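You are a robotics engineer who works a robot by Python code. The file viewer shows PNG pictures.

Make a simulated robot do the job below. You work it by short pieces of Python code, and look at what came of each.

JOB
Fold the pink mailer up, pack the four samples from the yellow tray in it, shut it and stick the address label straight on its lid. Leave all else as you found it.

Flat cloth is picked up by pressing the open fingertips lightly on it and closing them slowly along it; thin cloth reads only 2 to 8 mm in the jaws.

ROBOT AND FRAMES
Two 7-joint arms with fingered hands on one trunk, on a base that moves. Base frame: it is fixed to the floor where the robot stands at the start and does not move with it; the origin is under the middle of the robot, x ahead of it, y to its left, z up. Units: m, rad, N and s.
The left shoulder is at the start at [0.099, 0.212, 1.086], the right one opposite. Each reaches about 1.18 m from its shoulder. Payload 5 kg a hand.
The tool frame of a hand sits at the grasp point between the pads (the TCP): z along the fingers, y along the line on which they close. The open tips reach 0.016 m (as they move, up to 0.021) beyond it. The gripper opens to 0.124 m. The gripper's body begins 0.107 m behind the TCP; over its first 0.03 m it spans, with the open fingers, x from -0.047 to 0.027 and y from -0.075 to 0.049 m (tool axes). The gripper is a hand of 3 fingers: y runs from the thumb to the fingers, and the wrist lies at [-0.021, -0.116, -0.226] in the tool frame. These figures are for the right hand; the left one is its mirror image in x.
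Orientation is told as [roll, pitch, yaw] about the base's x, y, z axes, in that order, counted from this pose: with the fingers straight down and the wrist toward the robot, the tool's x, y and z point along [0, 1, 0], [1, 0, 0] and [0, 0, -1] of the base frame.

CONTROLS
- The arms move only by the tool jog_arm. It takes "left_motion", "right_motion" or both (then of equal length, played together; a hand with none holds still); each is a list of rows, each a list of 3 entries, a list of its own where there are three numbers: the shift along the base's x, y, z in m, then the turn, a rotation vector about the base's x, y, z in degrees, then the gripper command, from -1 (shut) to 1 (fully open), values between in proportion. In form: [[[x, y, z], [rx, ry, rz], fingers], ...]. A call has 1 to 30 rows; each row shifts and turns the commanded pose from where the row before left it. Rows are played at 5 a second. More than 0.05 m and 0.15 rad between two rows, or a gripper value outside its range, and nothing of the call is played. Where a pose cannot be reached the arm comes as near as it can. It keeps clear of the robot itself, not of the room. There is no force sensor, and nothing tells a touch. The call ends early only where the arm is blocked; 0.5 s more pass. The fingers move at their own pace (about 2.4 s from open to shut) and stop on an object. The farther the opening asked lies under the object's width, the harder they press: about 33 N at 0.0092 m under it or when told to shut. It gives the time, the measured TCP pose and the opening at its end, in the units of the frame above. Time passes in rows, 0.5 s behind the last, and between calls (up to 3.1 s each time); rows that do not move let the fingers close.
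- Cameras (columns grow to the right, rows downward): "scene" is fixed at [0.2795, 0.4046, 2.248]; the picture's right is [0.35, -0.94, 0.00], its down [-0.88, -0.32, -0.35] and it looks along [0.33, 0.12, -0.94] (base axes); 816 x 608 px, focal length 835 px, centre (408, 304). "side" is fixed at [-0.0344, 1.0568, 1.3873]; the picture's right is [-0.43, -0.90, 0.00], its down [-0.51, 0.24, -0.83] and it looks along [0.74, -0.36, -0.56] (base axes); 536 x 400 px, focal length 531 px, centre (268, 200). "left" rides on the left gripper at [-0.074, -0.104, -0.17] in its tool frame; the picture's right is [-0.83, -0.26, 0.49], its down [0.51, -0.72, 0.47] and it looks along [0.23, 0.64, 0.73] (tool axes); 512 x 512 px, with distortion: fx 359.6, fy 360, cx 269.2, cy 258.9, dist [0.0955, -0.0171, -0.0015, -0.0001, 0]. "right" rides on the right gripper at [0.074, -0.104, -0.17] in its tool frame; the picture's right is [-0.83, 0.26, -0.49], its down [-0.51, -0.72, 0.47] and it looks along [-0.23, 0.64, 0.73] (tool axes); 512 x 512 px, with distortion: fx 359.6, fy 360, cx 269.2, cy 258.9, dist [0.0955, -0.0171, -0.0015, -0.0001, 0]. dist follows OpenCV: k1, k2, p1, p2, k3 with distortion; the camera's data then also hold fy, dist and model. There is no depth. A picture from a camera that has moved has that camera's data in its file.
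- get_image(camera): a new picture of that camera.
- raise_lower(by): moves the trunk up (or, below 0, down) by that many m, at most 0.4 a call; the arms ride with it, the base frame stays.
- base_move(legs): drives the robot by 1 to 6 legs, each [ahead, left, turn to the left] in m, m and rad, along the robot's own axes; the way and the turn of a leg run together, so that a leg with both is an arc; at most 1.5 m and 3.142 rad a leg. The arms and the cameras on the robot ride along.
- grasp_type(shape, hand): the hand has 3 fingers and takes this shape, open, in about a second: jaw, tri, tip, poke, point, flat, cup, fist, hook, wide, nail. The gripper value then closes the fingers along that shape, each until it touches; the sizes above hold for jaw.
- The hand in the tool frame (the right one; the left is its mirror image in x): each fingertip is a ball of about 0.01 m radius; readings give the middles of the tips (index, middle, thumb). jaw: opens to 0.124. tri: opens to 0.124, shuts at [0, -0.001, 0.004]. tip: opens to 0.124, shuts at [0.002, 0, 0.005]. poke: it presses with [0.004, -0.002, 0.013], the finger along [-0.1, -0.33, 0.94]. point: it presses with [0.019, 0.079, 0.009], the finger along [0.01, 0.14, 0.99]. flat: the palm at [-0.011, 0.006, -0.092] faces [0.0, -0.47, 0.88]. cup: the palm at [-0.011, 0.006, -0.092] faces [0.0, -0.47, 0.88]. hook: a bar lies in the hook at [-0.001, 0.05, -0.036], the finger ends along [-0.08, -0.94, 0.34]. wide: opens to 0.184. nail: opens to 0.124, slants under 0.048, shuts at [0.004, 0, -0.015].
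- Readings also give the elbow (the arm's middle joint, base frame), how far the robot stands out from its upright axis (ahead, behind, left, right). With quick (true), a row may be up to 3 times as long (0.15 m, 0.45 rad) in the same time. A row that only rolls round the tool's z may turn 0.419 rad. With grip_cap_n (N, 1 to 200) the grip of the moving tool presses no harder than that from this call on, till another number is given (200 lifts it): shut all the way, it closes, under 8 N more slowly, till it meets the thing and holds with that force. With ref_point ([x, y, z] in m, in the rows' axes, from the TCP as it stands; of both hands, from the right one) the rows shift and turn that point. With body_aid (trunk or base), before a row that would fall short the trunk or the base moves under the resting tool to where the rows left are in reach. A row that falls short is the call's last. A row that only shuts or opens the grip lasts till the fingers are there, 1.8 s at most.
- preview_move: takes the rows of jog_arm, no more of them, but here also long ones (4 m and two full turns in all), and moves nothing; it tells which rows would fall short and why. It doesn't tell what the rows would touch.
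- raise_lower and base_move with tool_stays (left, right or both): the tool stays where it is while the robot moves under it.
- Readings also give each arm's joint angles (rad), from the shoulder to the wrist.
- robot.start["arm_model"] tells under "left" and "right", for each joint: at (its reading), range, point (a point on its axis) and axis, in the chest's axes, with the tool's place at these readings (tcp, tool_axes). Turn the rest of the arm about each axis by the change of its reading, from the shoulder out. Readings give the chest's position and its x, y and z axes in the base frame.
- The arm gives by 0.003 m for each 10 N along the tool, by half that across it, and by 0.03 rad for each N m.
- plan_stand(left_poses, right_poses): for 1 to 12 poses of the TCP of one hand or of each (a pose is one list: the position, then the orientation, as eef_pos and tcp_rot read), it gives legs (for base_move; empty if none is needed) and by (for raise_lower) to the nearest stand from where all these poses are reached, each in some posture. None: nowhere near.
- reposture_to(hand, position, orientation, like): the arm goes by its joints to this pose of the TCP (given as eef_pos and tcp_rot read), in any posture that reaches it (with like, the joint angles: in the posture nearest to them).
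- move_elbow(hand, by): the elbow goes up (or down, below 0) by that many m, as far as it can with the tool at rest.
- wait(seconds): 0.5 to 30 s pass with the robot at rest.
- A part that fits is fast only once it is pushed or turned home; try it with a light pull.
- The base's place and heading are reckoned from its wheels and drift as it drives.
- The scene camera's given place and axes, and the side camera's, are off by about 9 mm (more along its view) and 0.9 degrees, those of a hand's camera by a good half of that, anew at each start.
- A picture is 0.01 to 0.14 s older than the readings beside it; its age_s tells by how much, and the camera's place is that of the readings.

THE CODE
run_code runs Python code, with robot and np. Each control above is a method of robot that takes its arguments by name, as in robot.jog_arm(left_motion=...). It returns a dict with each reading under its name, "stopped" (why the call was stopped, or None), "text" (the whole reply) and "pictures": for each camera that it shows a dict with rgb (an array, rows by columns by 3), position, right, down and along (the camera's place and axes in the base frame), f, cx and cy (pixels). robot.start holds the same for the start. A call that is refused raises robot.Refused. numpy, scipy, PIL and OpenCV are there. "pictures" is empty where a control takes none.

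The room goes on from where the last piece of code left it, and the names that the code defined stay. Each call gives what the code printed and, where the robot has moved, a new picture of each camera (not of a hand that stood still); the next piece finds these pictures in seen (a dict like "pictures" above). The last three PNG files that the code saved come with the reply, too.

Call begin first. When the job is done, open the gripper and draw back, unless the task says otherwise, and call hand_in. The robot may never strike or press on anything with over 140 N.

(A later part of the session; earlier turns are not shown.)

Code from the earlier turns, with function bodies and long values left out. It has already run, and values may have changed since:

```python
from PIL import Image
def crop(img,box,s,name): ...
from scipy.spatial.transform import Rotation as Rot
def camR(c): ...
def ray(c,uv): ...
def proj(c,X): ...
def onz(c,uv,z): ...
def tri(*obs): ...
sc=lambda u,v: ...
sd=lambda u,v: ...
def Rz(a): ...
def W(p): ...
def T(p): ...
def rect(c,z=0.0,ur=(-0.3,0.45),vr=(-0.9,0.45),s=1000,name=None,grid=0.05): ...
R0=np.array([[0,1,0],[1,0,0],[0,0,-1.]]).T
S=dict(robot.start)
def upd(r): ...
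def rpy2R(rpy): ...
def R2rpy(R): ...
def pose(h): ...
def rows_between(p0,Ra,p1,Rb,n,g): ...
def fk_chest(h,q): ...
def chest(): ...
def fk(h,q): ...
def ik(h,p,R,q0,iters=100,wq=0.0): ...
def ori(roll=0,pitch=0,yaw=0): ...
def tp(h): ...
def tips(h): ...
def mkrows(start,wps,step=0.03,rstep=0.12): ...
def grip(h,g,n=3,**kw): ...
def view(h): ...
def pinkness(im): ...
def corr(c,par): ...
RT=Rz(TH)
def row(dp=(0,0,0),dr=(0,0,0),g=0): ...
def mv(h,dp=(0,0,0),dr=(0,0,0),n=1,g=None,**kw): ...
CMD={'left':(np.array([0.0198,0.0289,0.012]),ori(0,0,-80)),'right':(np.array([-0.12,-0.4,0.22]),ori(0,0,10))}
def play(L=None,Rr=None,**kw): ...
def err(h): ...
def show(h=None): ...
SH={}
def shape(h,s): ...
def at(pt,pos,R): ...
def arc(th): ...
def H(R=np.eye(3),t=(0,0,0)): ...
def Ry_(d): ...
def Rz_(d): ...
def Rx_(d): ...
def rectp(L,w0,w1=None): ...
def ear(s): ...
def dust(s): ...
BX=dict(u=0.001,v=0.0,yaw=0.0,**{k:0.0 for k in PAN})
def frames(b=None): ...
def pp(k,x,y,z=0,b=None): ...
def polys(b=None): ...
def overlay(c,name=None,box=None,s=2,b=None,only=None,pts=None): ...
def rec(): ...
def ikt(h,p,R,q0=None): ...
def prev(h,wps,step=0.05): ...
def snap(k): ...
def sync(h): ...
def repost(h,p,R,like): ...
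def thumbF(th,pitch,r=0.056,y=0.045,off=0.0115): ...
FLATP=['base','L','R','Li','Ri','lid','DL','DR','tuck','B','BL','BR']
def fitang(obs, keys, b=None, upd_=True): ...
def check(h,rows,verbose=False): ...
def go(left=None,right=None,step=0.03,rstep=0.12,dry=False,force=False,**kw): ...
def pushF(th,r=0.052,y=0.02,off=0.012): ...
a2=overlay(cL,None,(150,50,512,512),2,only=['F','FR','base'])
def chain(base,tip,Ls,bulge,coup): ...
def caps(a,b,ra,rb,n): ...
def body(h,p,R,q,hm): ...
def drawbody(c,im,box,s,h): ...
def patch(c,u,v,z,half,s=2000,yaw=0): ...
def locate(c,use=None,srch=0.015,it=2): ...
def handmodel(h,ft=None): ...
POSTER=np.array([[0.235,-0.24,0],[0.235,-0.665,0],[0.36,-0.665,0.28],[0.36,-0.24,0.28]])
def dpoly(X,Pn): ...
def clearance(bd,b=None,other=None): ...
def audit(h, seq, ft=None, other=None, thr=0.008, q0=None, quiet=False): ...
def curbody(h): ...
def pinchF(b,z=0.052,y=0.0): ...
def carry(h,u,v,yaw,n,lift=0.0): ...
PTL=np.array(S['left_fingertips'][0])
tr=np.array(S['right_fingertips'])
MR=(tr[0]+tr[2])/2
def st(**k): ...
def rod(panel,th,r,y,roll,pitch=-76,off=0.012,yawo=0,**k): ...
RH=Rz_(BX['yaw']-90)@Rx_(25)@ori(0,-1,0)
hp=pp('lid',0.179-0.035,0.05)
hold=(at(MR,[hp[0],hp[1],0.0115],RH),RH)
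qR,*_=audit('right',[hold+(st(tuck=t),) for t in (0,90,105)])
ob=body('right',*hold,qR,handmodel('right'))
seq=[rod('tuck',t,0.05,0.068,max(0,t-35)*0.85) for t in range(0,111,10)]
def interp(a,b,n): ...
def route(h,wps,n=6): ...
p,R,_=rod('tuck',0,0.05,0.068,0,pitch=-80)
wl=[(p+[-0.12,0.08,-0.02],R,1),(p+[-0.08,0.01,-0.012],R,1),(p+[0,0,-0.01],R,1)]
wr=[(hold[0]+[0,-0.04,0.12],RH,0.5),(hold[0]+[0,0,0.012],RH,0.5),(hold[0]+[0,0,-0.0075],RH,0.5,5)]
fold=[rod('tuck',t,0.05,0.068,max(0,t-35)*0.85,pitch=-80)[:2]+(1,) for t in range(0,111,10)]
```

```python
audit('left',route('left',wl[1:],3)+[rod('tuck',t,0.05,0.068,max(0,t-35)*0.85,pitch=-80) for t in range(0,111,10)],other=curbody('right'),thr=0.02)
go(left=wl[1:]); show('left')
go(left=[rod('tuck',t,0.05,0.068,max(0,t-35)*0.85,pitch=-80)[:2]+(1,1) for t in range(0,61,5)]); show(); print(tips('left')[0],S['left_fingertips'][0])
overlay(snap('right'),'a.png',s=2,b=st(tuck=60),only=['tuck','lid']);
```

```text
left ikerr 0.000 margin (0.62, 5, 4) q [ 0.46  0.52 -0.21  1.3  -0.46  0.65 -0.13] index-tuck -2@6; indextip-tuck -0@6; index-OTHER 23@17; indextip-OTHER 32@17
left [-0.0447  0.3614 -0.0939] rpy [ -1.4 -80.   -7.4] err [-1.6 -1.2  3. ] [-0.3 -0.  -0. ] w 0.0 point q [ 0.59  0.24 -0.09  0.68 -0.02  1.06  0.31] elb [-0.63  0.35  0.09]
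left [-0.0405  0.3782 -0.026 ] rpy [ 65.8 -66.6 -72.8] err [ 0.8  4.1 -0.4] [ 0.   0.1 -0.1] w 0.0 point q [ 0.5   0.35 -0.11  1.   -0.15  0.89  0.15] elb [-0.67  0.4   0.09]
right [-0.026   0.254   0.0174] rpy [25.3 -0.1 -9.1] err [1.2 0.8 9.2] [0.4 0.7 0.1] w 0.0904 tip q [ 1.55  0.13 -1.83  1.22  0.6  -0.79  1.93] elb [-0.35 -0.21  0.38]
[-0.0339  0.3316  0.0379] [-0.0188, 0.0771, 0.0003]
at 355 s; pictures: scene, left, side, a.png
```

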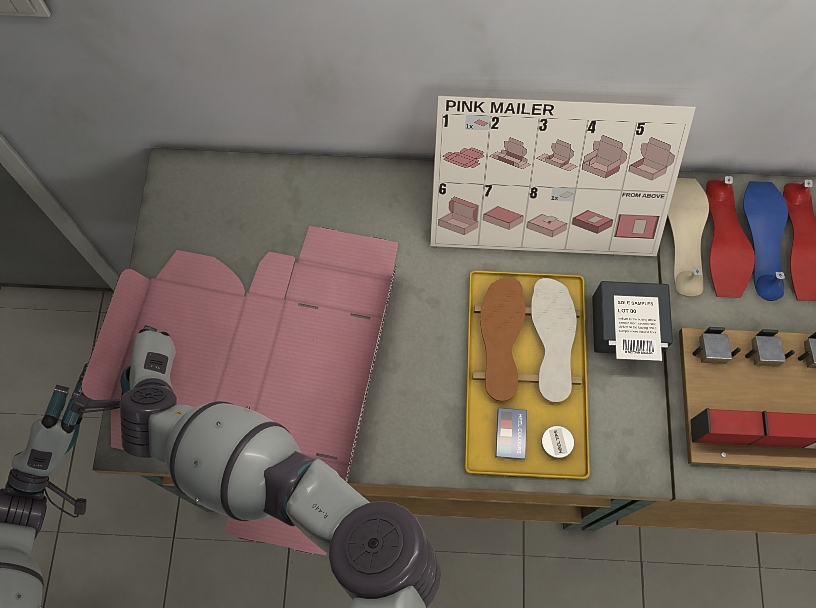

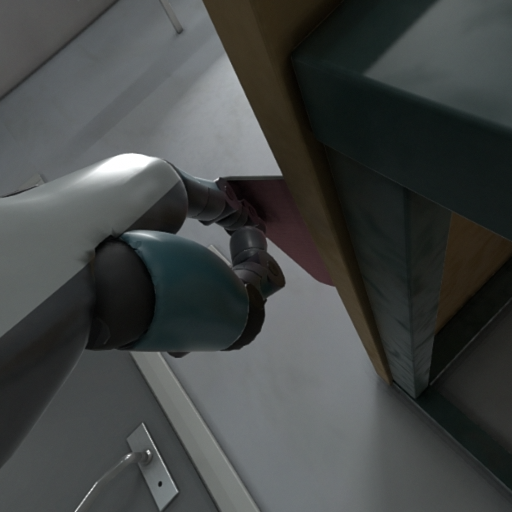

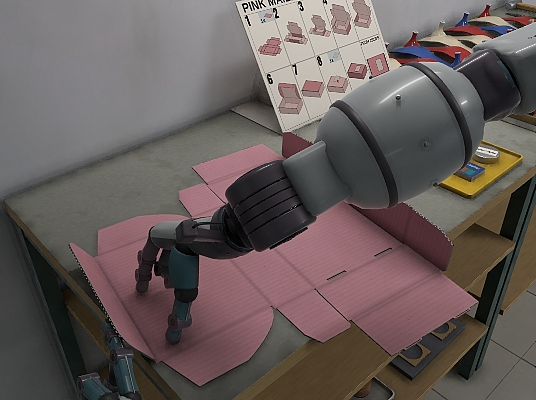

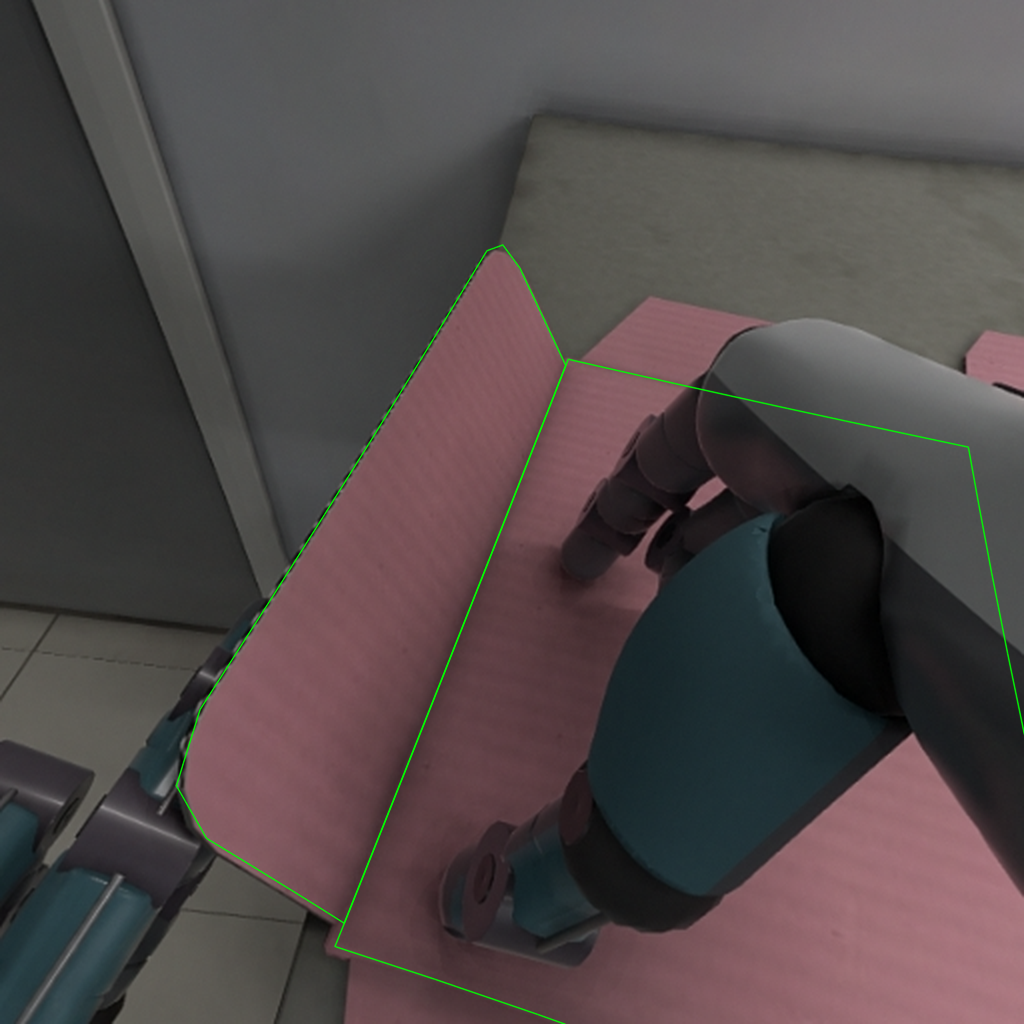

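```python
go(left=[rod('tuck',t,0.05,0.068,max(0,t-35)*0.85,pitch=-80,yawo=-(t-60)*0.1)[:2]+(1,1) for t in range(65,111,5)]); show()
a1=overlay(snap('right'),None,(0,60,400,512),1.8,b=st(tuck=110),only=['tuck','lid'])
go(left=[rod('tuck',t,0.05,0.068,max(0,t-35)*0.85,pitch=-80)[:2]+(1,1) for t in range(100,39,-10)]); upd(robot.wait(seconds=0.5))
a2=overlay(snap('right'),None,(0,60,400,512),1.8,b=st(tuck=70),only=['tuck','lid']); Image.fromarray(np.hstack([a1,a2])).save('a.png')
```

```text
left [-0.0409  0.368   0.0387] rpy [ 80.6 -24.8 -87.7] err [0.1 3.4 2.3] [ 0.2 -0.3  0.2] w 0.0 point q [ 0.48  0.59 -0.28  1.33 -0.48  0.6  -0.03] elb [-0.7   0.5   0.14]
right [-0.0262  0.254   0.0174] rpy [25.4 -0.1 -9.1] err [1.  0.7 9.2] [0.6 0.8 0.1] w 0.0905 tip q [ 1.55  0.13 -1.83  1.22  0.6  -0.79  1.93] elb [-0.35 -0.21  0.38]
Traceback (most recent call last):
  File "code51", line 4, in <module>
    go(left=[rod('tuck',t,0.05,0.068,max(0,t-35)*0.85,pitch=-80)[:2]+(1,1) for t in range(100,39,-10)]); upd(robot.wait(seconds=0.5))
    ~~^^^^^^^^^^^^^^^^^^^^^^^^^^^^^^^^^^^^^^^^^^^^^^^^^^^^^^^^^^^^^^^^^^^^^^^^^^^^^^^^^^^^^^^^^^^^^^^^^
  File "code37", line 18, in go
    return play(L,Rr,**kw)
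  File "code13", line 11, in play
    r=upd(robot.jog_arm(**a,**kw))
          ~~~~~~~~~~~~~^^^^^^^^^^
Refused: row 1 steps farther than a row can; nothing moved
at 357 s; pictures: scene, left, side
```

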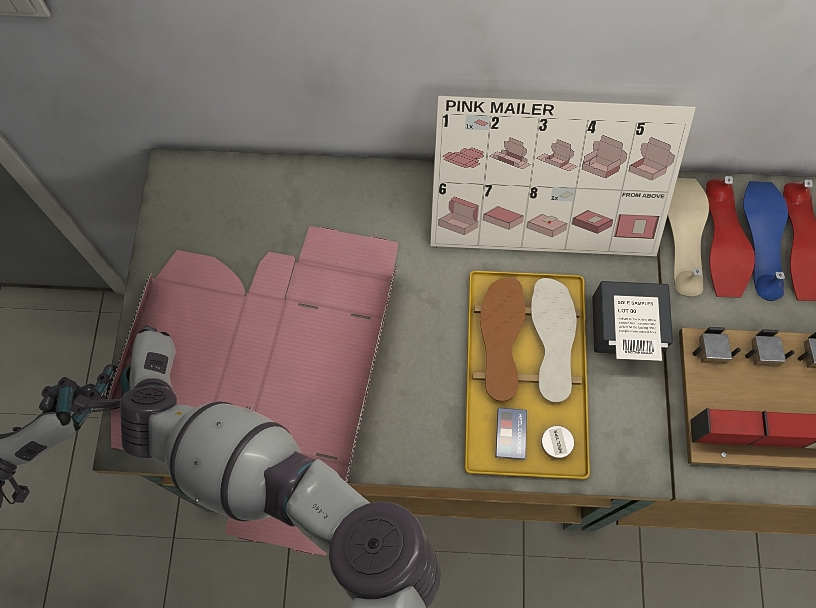

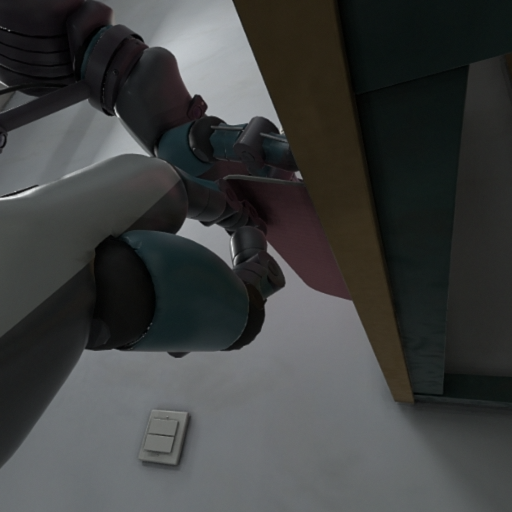

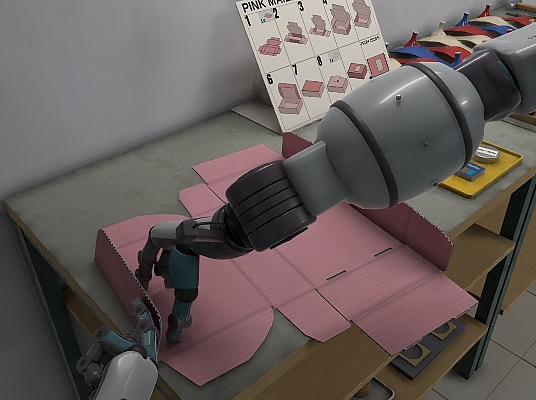

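```python
def mkrows(start,wps,step=0.03,rstep=0.12):
    rows=[]; p,R=start
    for w in wps:
        p1,R1,g=w[:3]; p1=np.array(p1,float); D=np.linalg.norm(p1-p); A=np.linalg.norm(Rot.from_matrix(R1@R.T).as_rotvec())
        n=max(w[3],int(np.ceil(max(D/0.045,A/0.14)))) if len(w)>3 else max(1,int(np.ceil(max(D/step,A/rstep))))
        rows+=rows_between(W(p),RT@R,W(p1),RT@R1,n,g); p,R=p1,R1
    return rows
go(left=[rod('tuck',t,0.05,0.068,max(0,t-35)*0.85,pitch=-80)[:2]+(1,1) for t in range(100,39,-10)]); upd(robot.wait(seconds=0.5))
a2=overlay(snap('right'),None,(0,60,400,512),1.8,b=st(tuck=70),only=['tuck','lid']); Image.fromarray(np.hstack([a1,a2])).save('a.png')
```

```text
at 361 s; pictures: scene, left, side, a.png
```

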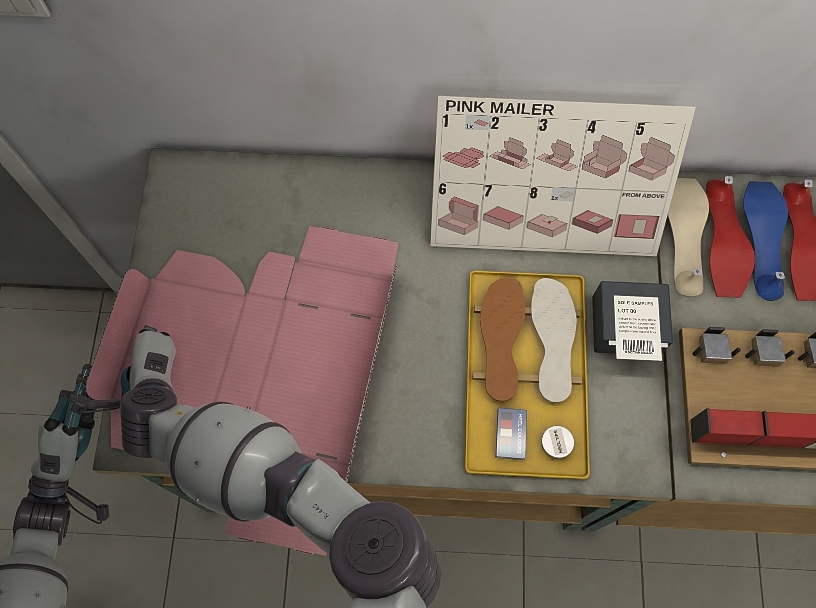

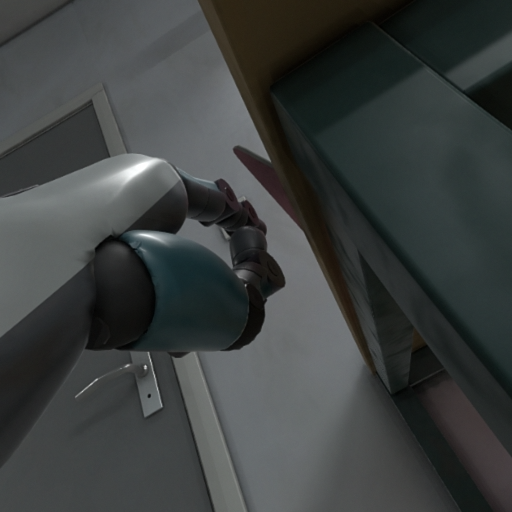

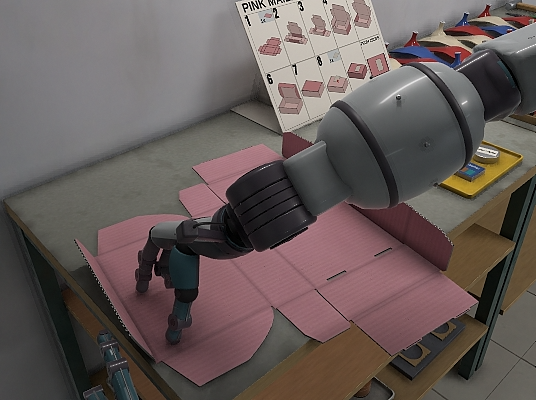

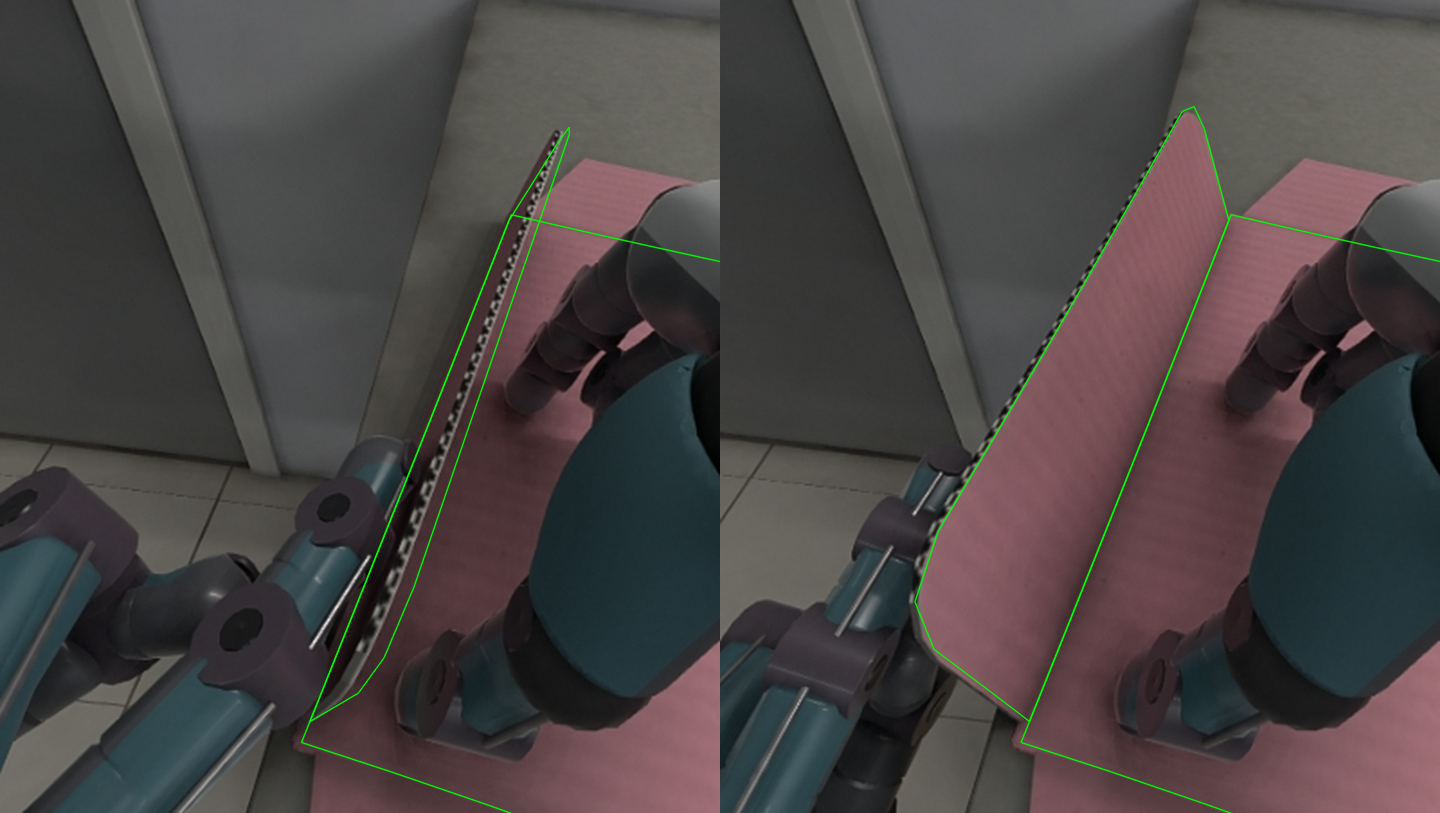

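```python
BX['tuck']=69; FLATP=['base','L','R','Li','Ri','DL','DR','B','BL','BR']
mv('left',(-0.03,0.08,-0.02),n=4); mv('left',(-0.2,0.02,0),n=7)
mv('right',(0,-0.01,0.04),n=3); mv('right',(0,-0.05,0.09),n=4); grip('right',1,1)
tr=np.array(S['right_fingertips']); MR=(tr[0]+tr[2])/2; print(tr)
Rp=Rz_(BX['yaw']-90)@Rx_(20)@ori(0,-1,0)
s0=pp('base',-0.0912-0.025,0.0); s1=pp('base',-0.0912-0.012,0.0)
wr=[(at(MR,[s0[0],s0[1],0.14],Rp),Rp,1),(at(MR,[s0[0],s0[1],0.02],Rp),Rp,1)]
audit('right',route('right',wr))
go(right=wr); locate(snap('scene'),FLATP); s1=pp('base',-0.0912-0.012,0.0)
go(right=[(at(MR,[s1[0],s1[1],0.02],Rp),Rp,1,3)])
carry('right',-0.013,0.05,83,10); locate(snap('scene'),FLATP,srch=0.025); show('right')
```

```text
[[-0.0002  0.0692  0.0027]
 [-0.0131 -0.004  -0.057 ]
 [ 0.0006 -0.0718  0.0016]]
right ikerr 0.000 margin (0.65, 9, 3) q [ 1.62  0.83 -1.91  1.58  0.66 -0.56  1.64] 
box [-0.0257 -0.0566 81.0768] 15 0.24
box [-0.0125  0.052  82.2977] 16 0.16
right [-0.0244 -0.0519  0.0227] rpy [20.1 -0.6 -7.4] err [0.  1.6 0.8] [ 0.1  0.3 -0.2] w 0.1161 tip q [ 1.62  0.64 -1.88  1.52  0.66 -0.65  1.7 ] elb [-0.41 -0.44  0.42]
at 380 s; pictures: scene, right, left, side
```

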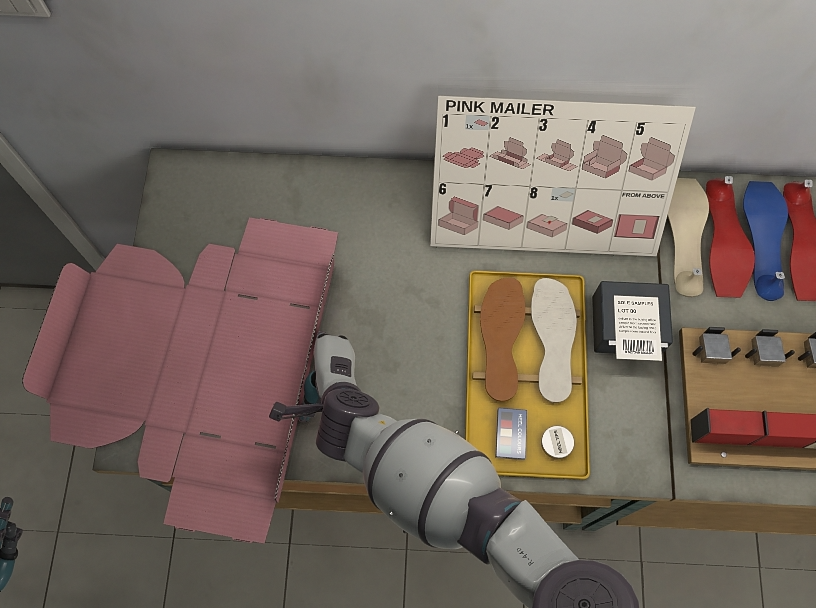

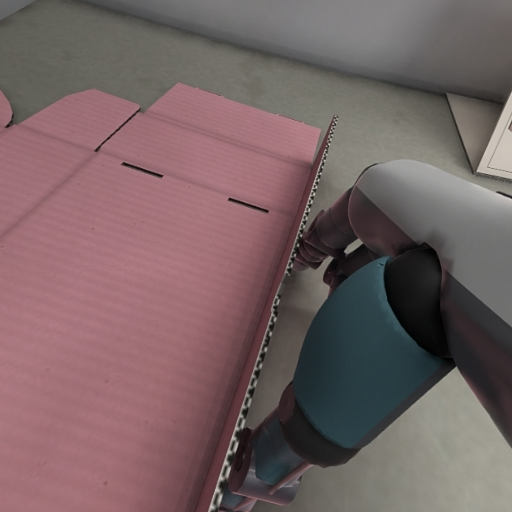

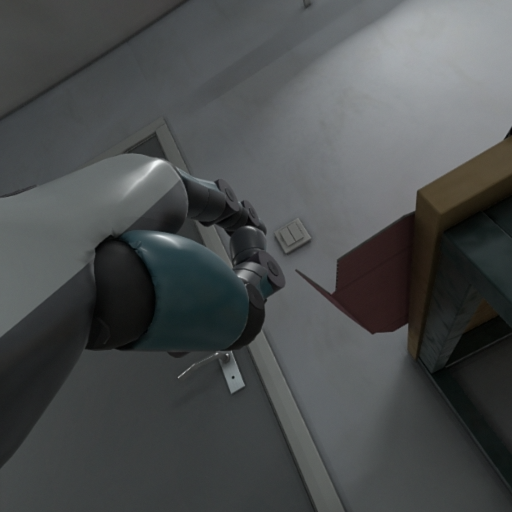

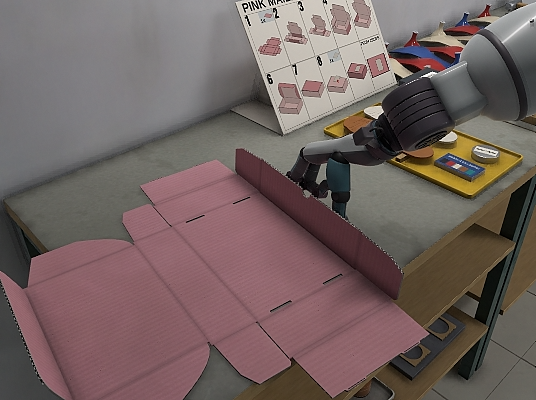

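```python
carry('right',0.0,0.142,81,9); mv('right',(0,-0.02,0),n=2); mv('right',(0,-0.02,0.13),n=5)
locate(snap('scene'),['base','L','R','Li','Ri','B','BL','BR'],srch=0.02)
def rodB(th,r=0.11,y=0.1,lid=0,pitch=-80,yawo=0,roll=None):
    b=st(B=th,lid=lid); roll=max(0,th-30)*0.85 if roll is None else roll
    R=Rz_(BX['yaw']-90)@Rx_(roll)@Rz_(yawo)@Ry_(pitch)@R0
    pos=pp('lid',r-0.073,y,-0.012,b) if r>0.073 else pp('B',r,y,-0.012,b)
    return at(PTL,pos,R),R,b
RH=Rz_(BX['yaw']-90)@Rx_(35)@ori(0,-1,0)
ftR=[[0.0,0.0513,0.0049],[-0.013,-0.0043,-0.0578],[-0.0002,-0.053,0.0044]]; MR=np.array([0,-0.001,0.0046])
hp=pp('base',0.0912-0.05,0.058); hold=(at(MR,[hp[0],hp[1],0.0115],RH),RH)
for t in (80,90,100): qR,*_=audit('right',[hold+(st(B=t,lid=10),)],ft=ftR,thr=0.02)
ob=body('right',*hold,qR,handmodel('right',ftR))
seq=[rodB(t,lid=min(10,t)) for t in range(0,101,10)]
audit('left',seq,other=ob,thr=0.015);
```

```text
box [-0.0033  0.1415 81.391 ] 14 0.35
right ikerr 0.000 margin (0.76, 0, 2) q [ 1.45  0.36 -1.73  1.44  0.36 -0.71  2.08] thumbtip-base -1@0; indextip-base -0@0; thumbtip-table 1@0; indextip-table 3@0; thumbtip-L 16@0; index-base 18@0; thumb-base 19@0
right ikerr 0.000 margin (0.76, 0, 2) q [ 1.45  0.36 -1.73  1.44  0.36 -0.71  2.08] thumbtip-base -1@0; indextip-base -0@0; thumbtip-table 1@0; indextip-table 3@0; thumbtip-L 16@0; index-base 18@0; thumb-base 19@0
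right ikerr 0.000 margin (0.76, 0, 2) q [ 1.45  0.36 -1.73  1.44  0.36 -0.71  2.08] thumbtip-base -1@0; camera-DL -1@0; indextip-base -0@0; thumbtip-table 1@0; indextip-table 3@0; thumbtip-L 16@0; index-base 18@0; thumb-base 19@0
left ikerr 0.000 margin (0.68, 0, 2) q [ 0.32  0.55 -0.21  1.61 -0.41  0.45 -0.09] index-lid -2@0; index-DL -2@0; indextip-lid -0@0; indextip-DL 5@0
at 387 s; pictures: scene, right, side
```

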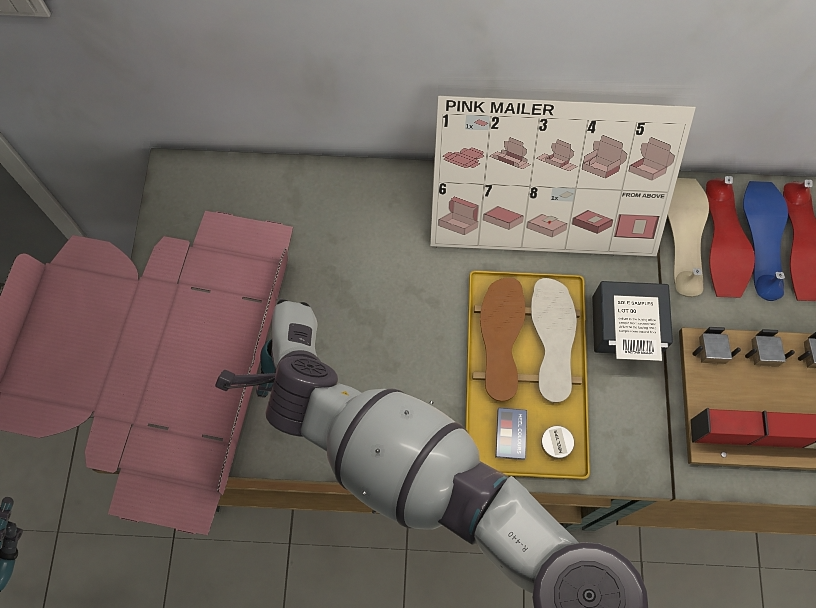

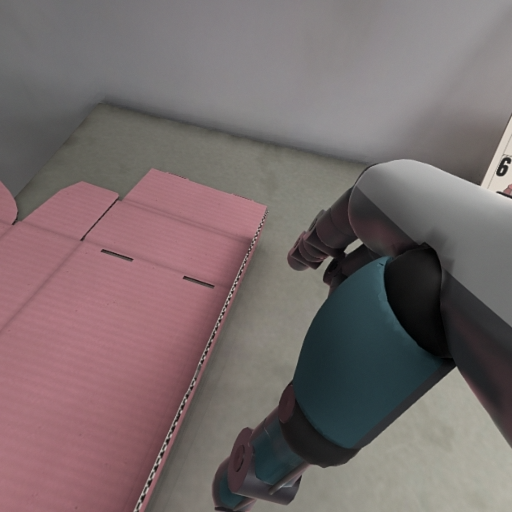

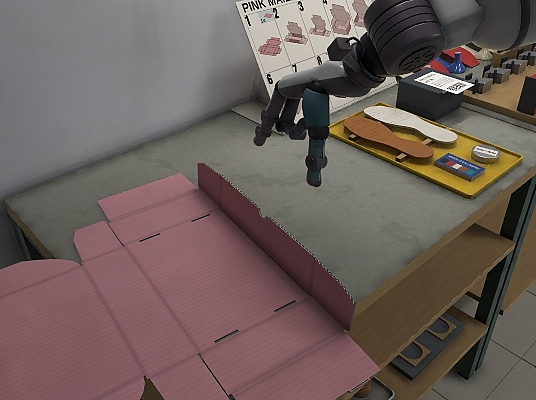

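```python
wr=[(hold[0]+[0,-0.04,0.14],RH,0.5),(hold[0]+[0,0,0.012],RH,0.5),(hold[0]+[0,0,-0.007],RH,0.5,5)]
audit('right',route('right',wr[:2]),ft=ftR); go(right=wr); show('right')
p,R,_=rodB(0)
wl=[(p+[-0.14,0.04,-0.03],R,1),(p+[0,0,-0.025],R,1)]
audit('left',route('left',wl),thr=0.015); go(left=wl); show('left')
go(left=[rodB(0)[:2]+(1,3)]+[rodB(t,lid=min(10,t))[:2]+(1,1) for t in range(3,52,4)]); show()
overlay(snap('side'),'a.png',s=2.4,b=st(B=51,lid=10));
```

```text
right ikerr 0.000 margin (0.76, 0, 3) q [ 1.46  0.36 -1.72  1.46  0.38 -0.73  2.06] 
right [-0.0525  0.1885  0.014 ] rpy [35.5  0.2 -9.4] err [1.4 0.4 5.8] [ 0.6  1.  -0.2] w 0.0911 tip q [ 1.44  0.35 -1.72  1.43  0.39 -0.7   2.06] elb [-0.38 -0.31  0.34]
left ikerr 0.000 margin (0.66, 11, 2) q [ 0.52  0.26 -0.09  0.73  0.    1.09  0.31] 
left [-0.0832  0.3771 -0.1115] rpy [  0.  -80.2  -8.6] err [-0.5  1.1  0.4] [-0.  -0.2 -0. ] w 0.0 point q [ 0.52  0.26 -0.09  0.73  0.    1.09  0.31] elb [-0.66  0.37  0.08]
left [-0.0856  0.3635  0.0189] rpy [ 61.5 -69.8 -68.4] err [-0.8  0.6  1.1] [-0.2 -0.   0.1] w 0.0 point q [ 0.35  0.36 -0.07  1.29 -0.11  0.74  0.19] elb [-0.74  0.41  0.08]
right [-0.0536  0.1894  0.0175] rpy [35.5 -0.6 -9.3] err [0.3 1.2 9.3] [ 0.5  0.1 -0.1] w 0.0878 tip q [ 1.44  0.35 -1.72  1.44  0.36 -0.71  2.07] elb [-0.38 -0.31  0.33]
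at 398 s; pictures: scene, right, left, side, a.png
```

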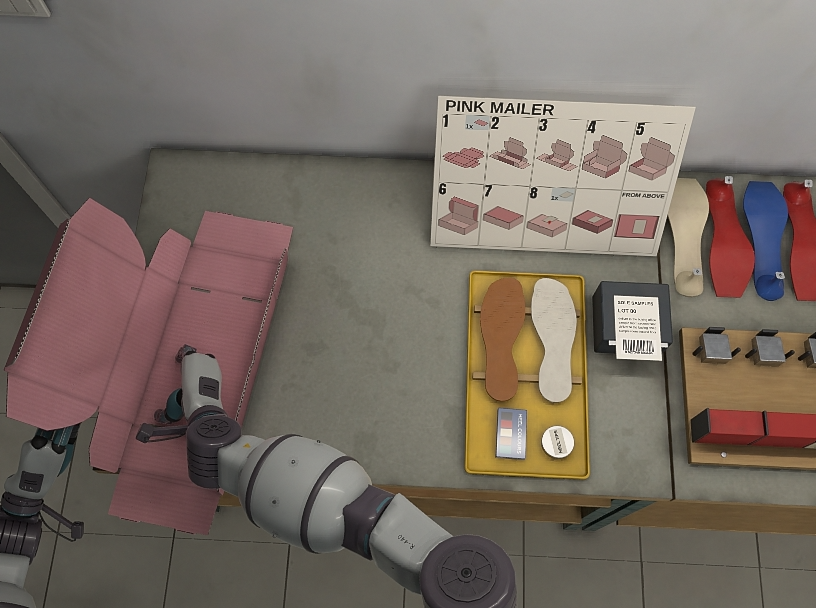

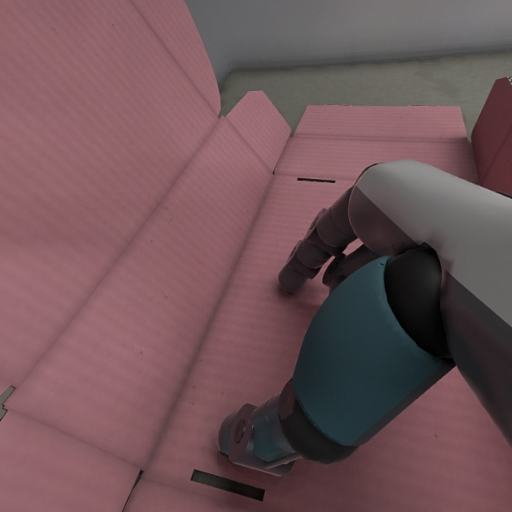

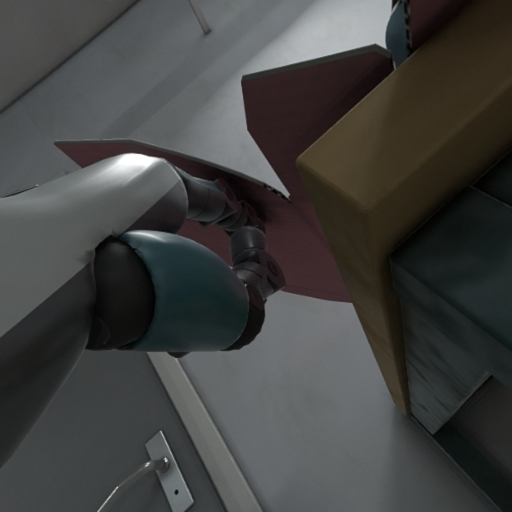

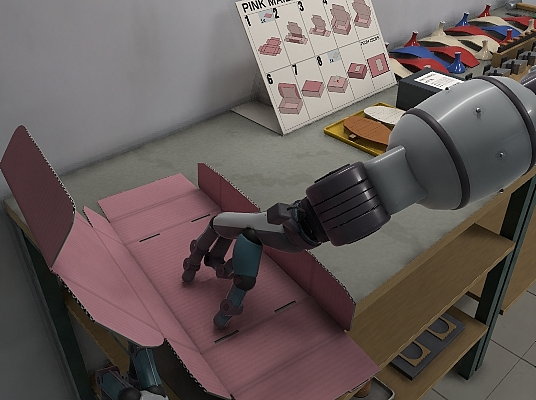

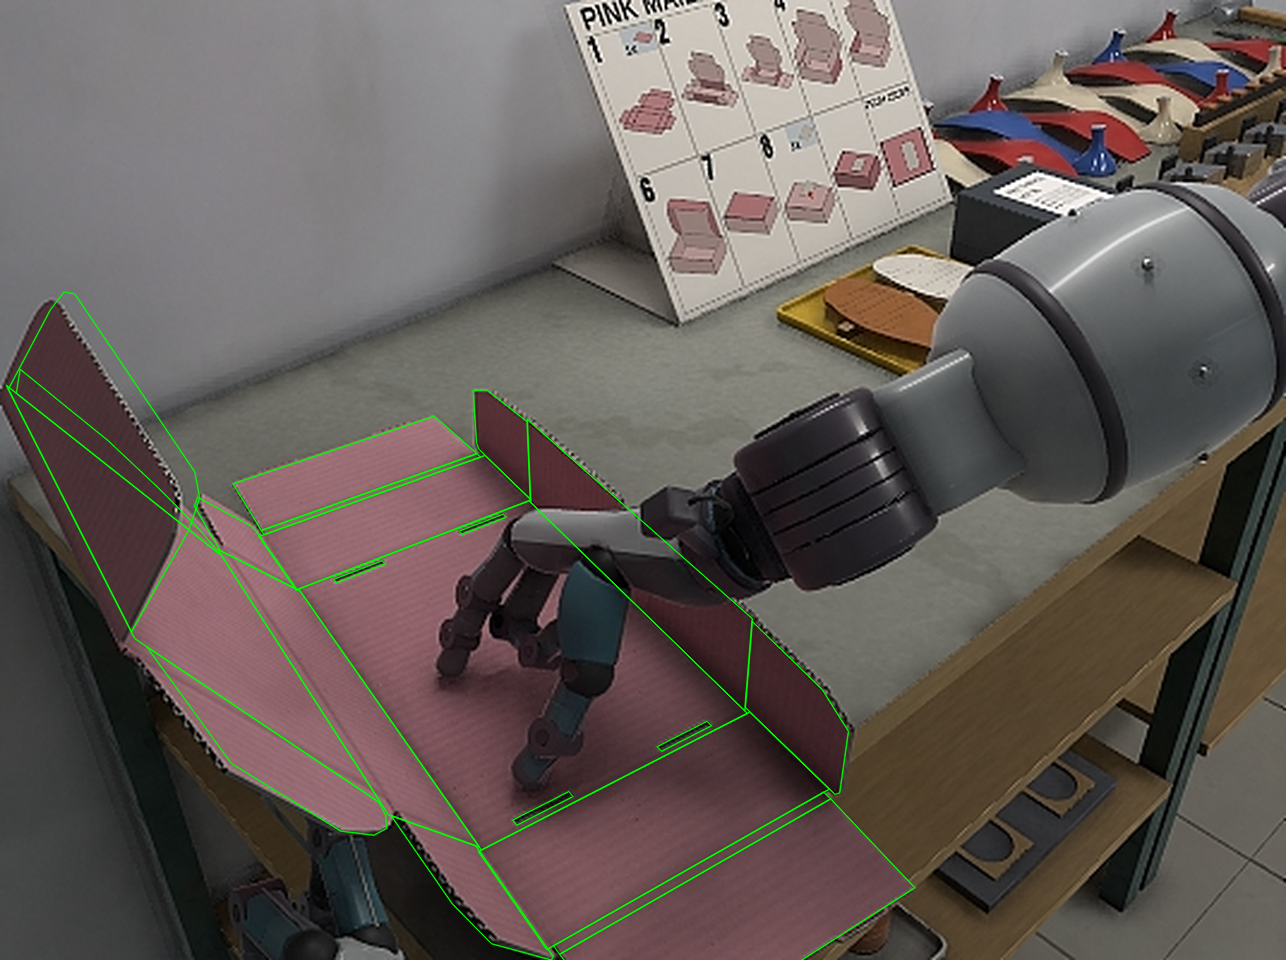

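```python
go(left=[rodB(t,lid=7,r=0.11-(t-51)*0.0005,yawo=-(t-51)*0.2)[:2]+(1,1) for t in range(55,96,4)]); show()
a1=overlay(snap('side'),None,(0,0,400,400),2,b=st(B=95,lid=7))
go(left=[rodB(t,lid=0,r=0.095,yawo=-5)[:2]+(1,1) for t in range(88,35,-8)]); upd(robot.wait(seconds=0.5))
locate(snap('scene'),['base','L','R','Li','Ri'])
a2=overlay(snap('side'),None,(0,0,400,400),2,b=st(B=55,lid=0)); Image.fromarray(np.hstack([a1,a2])).save('a.png')
```

```text
left [-0.0878  0.3256  0.0663] rpy [ 74.6 -32.9 -86.5] err [-0.2  1.8  1.7] [-0.3  0.   0.3] w 0.0 point q [ 0.38  0.65 -0.29  1.55 -0.4   0.48  0.11] elb [-0.74  0.52  0.14]
right [-0.0538  0.1894  0.0175] rpy [35.5 -0.6 -9.3] err [0.1 1.3 9.3] [ 0.5  0.1 -0.1] w 0.0878 tip q [ 1.44  0.35 -1.72  1.44  0.37 -0.7   2.07] elb [-0.38 -0.31  0.33]
box [-0.0035  0.1415 81.3665] 8 0.42
at 403 s; pictures: scene, left, side, a.png
```

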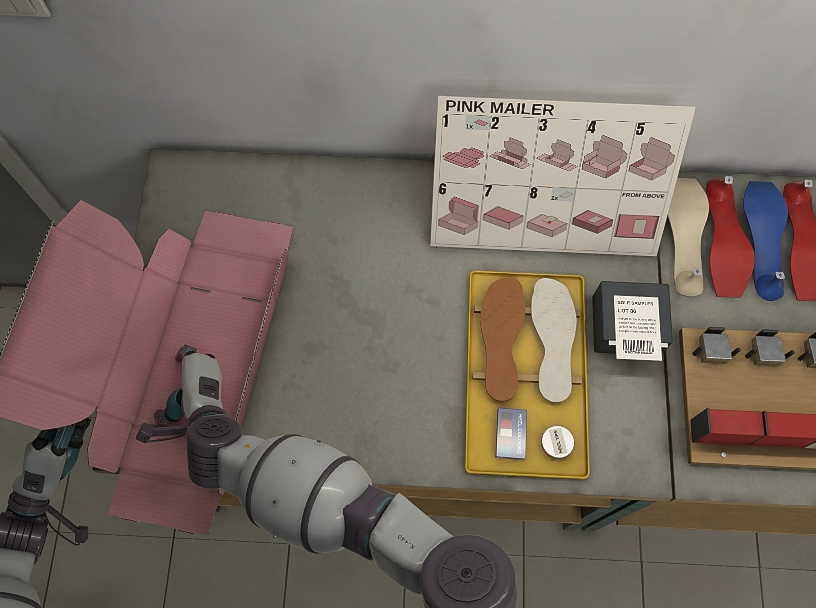

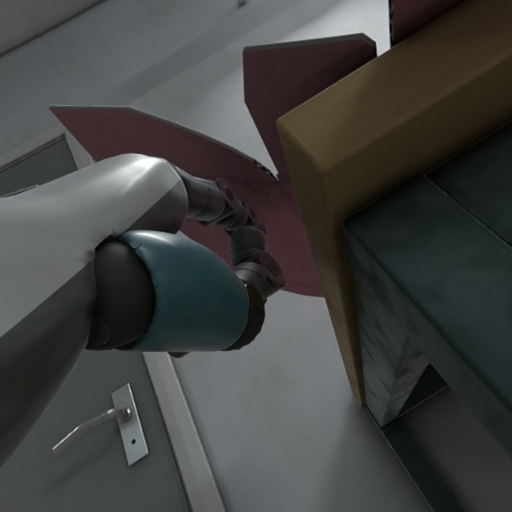

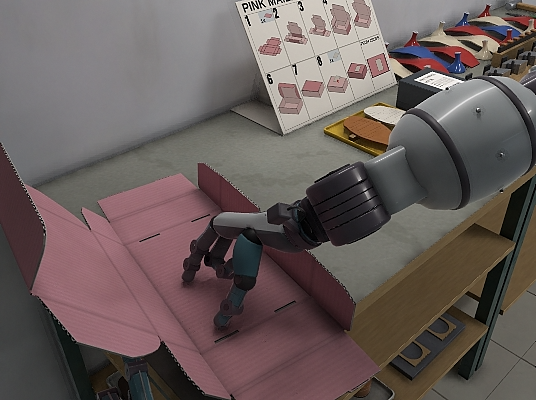

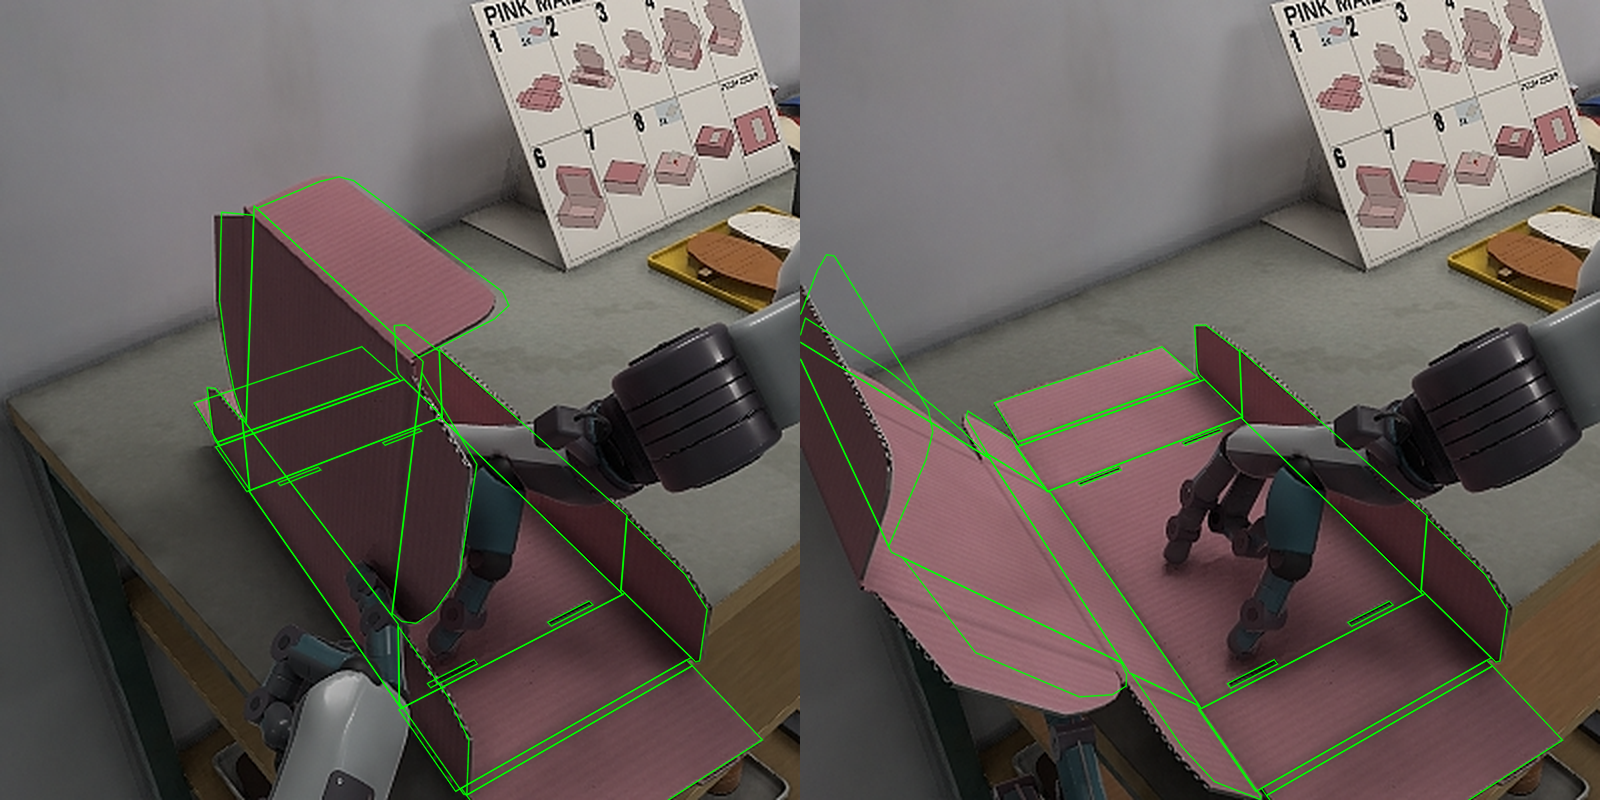

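```python
BX.update(B=50,lid=-5,tuck=65)
SH['point']=[[0.0185,0.076,0.001],[-0.014,-0.0091,-0.069],[0.023,0.0372,-0.0325]]
seqL=[rodB(t,lid=5,r=0.085,yawo=-12) for t in (60,80,100,115,130)]
hmL=handmodel('left'); q=S['left_joint angles']; bodiesL=[]
for p,R,b in seqL:
    q,_=ik('left',W(p),RT@R,q); bodiesL.append(body('left',p,R,q,hmL))
XL=np.vstack([b[1] for b in bodiesL]); rL=np.concatenate([b[2] for b in bodiesL])
PL=[Pn for (_,_,b) in seqL[2:] for k,Pn in polys(b).items() if k in('B','lid','tuck','DL','BL')]+[polys()[k] for k in ('F','FL')]
rng=np.random.default_rng(0); res=[]
for sh,ti in (('point',0),('poke',0),('flat',1),('fist',2)):
    n,Pn,r=handmodel('right',SH[sh]); tip=np.array(SH[sh][ti]); nm=('indextip','middletip','thumbtip')[ti]
    oth=np.array([np.linalg.norm(p-tip)>0.02 for p in Pn]); out=[]
    for i in range(5000):
        d=rng.uniform(0.05,0.16); y=rng.uniform(0.08,0.145); o=(rng.uniform(-30,50),rng.uniform(-50,30),rng.uniform(-40,60))
        R=Rz_(BX['yaw']-90)@ori(*o); c=pp('base',0.0912-d,y); c[2]=0.0115; p=at(tip,c,R); X=p+Pn@R.T
        m=(X[oth,2]-r[oth]).min()
        if m<0.006: continue
        m=(np.linalg.norm(X[:,None]-XL[None],axis=2)-rL-r[:,None]).min()-0.012
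        for Pq in PL[::-1]:
            if m<0.004: break
            m=min(m,(dpoly(X,Pq)-r).min())
        if m<0.004: continue
        f=R@(tip-np.array([0.0,0.04,-0.088])); steep=np.degrees(np.arcsin(-f[2]/np.linalg.norm(f)))
        out.append((min(m,0.012)*1000*1.5-d*300-(y-0.1)*200+steep*0.3,sh,round(d,3),round(y,3),np.round(o),round(m*1000),round(steep)))
    out.sort(key=lambda x:-x[0]); print(sh,len(out)); [print('  ',o) for o in out[:5]]
```

```text
point 137
   (np.float64(11.42149877435806), 'point', 0.064, 0.099, array([27.,  1., 18.]), 11, 47)
   (np.float64(8.307627763461602), 'point', 0.062, 0.088, array([ 15., -13.,  19.]), 7, 46)
   (np.float64(6.082766965922062), 'point', 0.099, 0.081, array([ 7., -9., 16.]), 10, 54)
   (np.float64(5.579727143281485), 'point', 0.055, 0.129, array([23., -7., 19.]), 9, 45)
   (np.float64(5.148022869065063), 'point', 0.051, 0.143, array([30.,  2., 21.]), 11, 45)
poke 53
   (np.float64(6.376168759389701), 'poke', 0.123, 0.083, array([ 15., -16.,  11.]), 12, 72)
   (np.float64(5.478085462648254), 'poke', 0.073, 0.123, array([ 42., -16., -23.]), 12, 47)
   (np.float64(4.831610045693778), 'poke', 0.06, 0.139, array([ 46., -10., -16.]), 13, 42)
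   (np.float64(4.090490614711289), 'poke', 0.082, 0.126, array([ 37., -23., -17.]), 12, 53)
   (np.float64(3.496468945140901), 'poke', 0.076, 0.129, array([ 37., -15., -10.]), 11, 51)
flat 230
   (np.float64(9.64935740374959), 'flat', 0.083, 0.084, array([-2., 11., 56.]), 14, 45)
   (np.float64(8.138006188949682), 'flat', 0.057, 0.104, array([13.,  3., 56.]), 10, 38)
   (np.float64(6.020889850243151), 'flat', 0.076, 0.111, array([10.,  8., 53.]), 18, 44)
   (np.float64(5.902045749665234), 'flat', 0.074, 0.113, array([19.,  7., 50.]), 13, 43)
   (np.float64(5.396224057401489), 'flat', 0.056, 0.132, array([ 7.,  0., 54.]), 13, 36)
fist 0
at 403 s; pictures: none, as the robot has not moved
```

```python
mv('right',(0,-0.01,0.03),n=2); mv('right',(-0.06,-0.1,0.12),n=6)
RH=Rz_(BX['yaw']-90)@ori(-8,9,54)
go(right=[([-0.17,0.0,0.15],RH,0.5)]); shape('right','flat'); ft=np.array(S['right_fingertips']); print(ft,(ft@RH.T)[:,2])
FM=(ft[0]+ft[1])/2
c=pp('base',0.0912-0.078,0.095); hold=(at(FM,[c[0],c[1],0.0115],RH),RH)
for t in (50,130): qR,*_=audit('right',[hold+(st(B=t,lid=5),)],thr=0.02)
ob=body('right',*hold,qR,handmodel('right'))
seqL=[rodB(t,lid=5,r=0.085,yawo=-12) for t in range(50,131,10)]; audit('left',seqL,other=ob,thr=0.012)
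wr=[(hold[0]+[0,0,0.09],RH,1),(hold[0]+[0,0,0.005],RH,1)]; audit('right',route('right',wr));
```

```text
[[ 0.0158  0.1179 -0.0296]
 [-0.0144  0.1307 -0.0234]
 [ 0.0505  0.0684 -0.0582]] [0.0083 0.0044 0.0393]
right ikerr 0.000 margin (0.37, 0, 3) q [ 1.85  0.36 -2.2   1.71  0.89 -0.68  0.95] middletip-base -3@0; middletip-table 0@0; indextip-base 1@0; indextip-table 4@0; middle-base 14@0; indextip-L 16@0; thumb-FL 17@0; middle-table 17@0; index-base 19@0
right ikerr 0.000 margin (0.37, 0, 3) q [ 1.85  0.36 -2.2   1.71  0.89 -0.68  0.95] middletip-base -3@0; middletip-table 0@0; indextip-base 1@0; indextip-table 4@0; palm-DL 14@0; middle-base 14@0; indextip-L 16@0; thumb-FL 17@0; middle-table 17@0; index-base 19@0
left ikerr 0.000 margin (0.75, 8, 4) q [ 0.61  0.92 -0.74  1.77 -0.69  0.06  0.19] indextip-lid -0@0; index-lid 2@0; index-DL 2@0; indextip-B 5@0; indextip-DL 6@0; index-B 11@0
right ikerr 0.000 margin (0.39, 11, 3) q [ 1.84  0.37 -2.18  1.71  0.9  -0.7   0.93] middletip-base 2@11; middletip-table 5@11; indextip-base 6@11
at 410 s; pictures: scene, right, side
```

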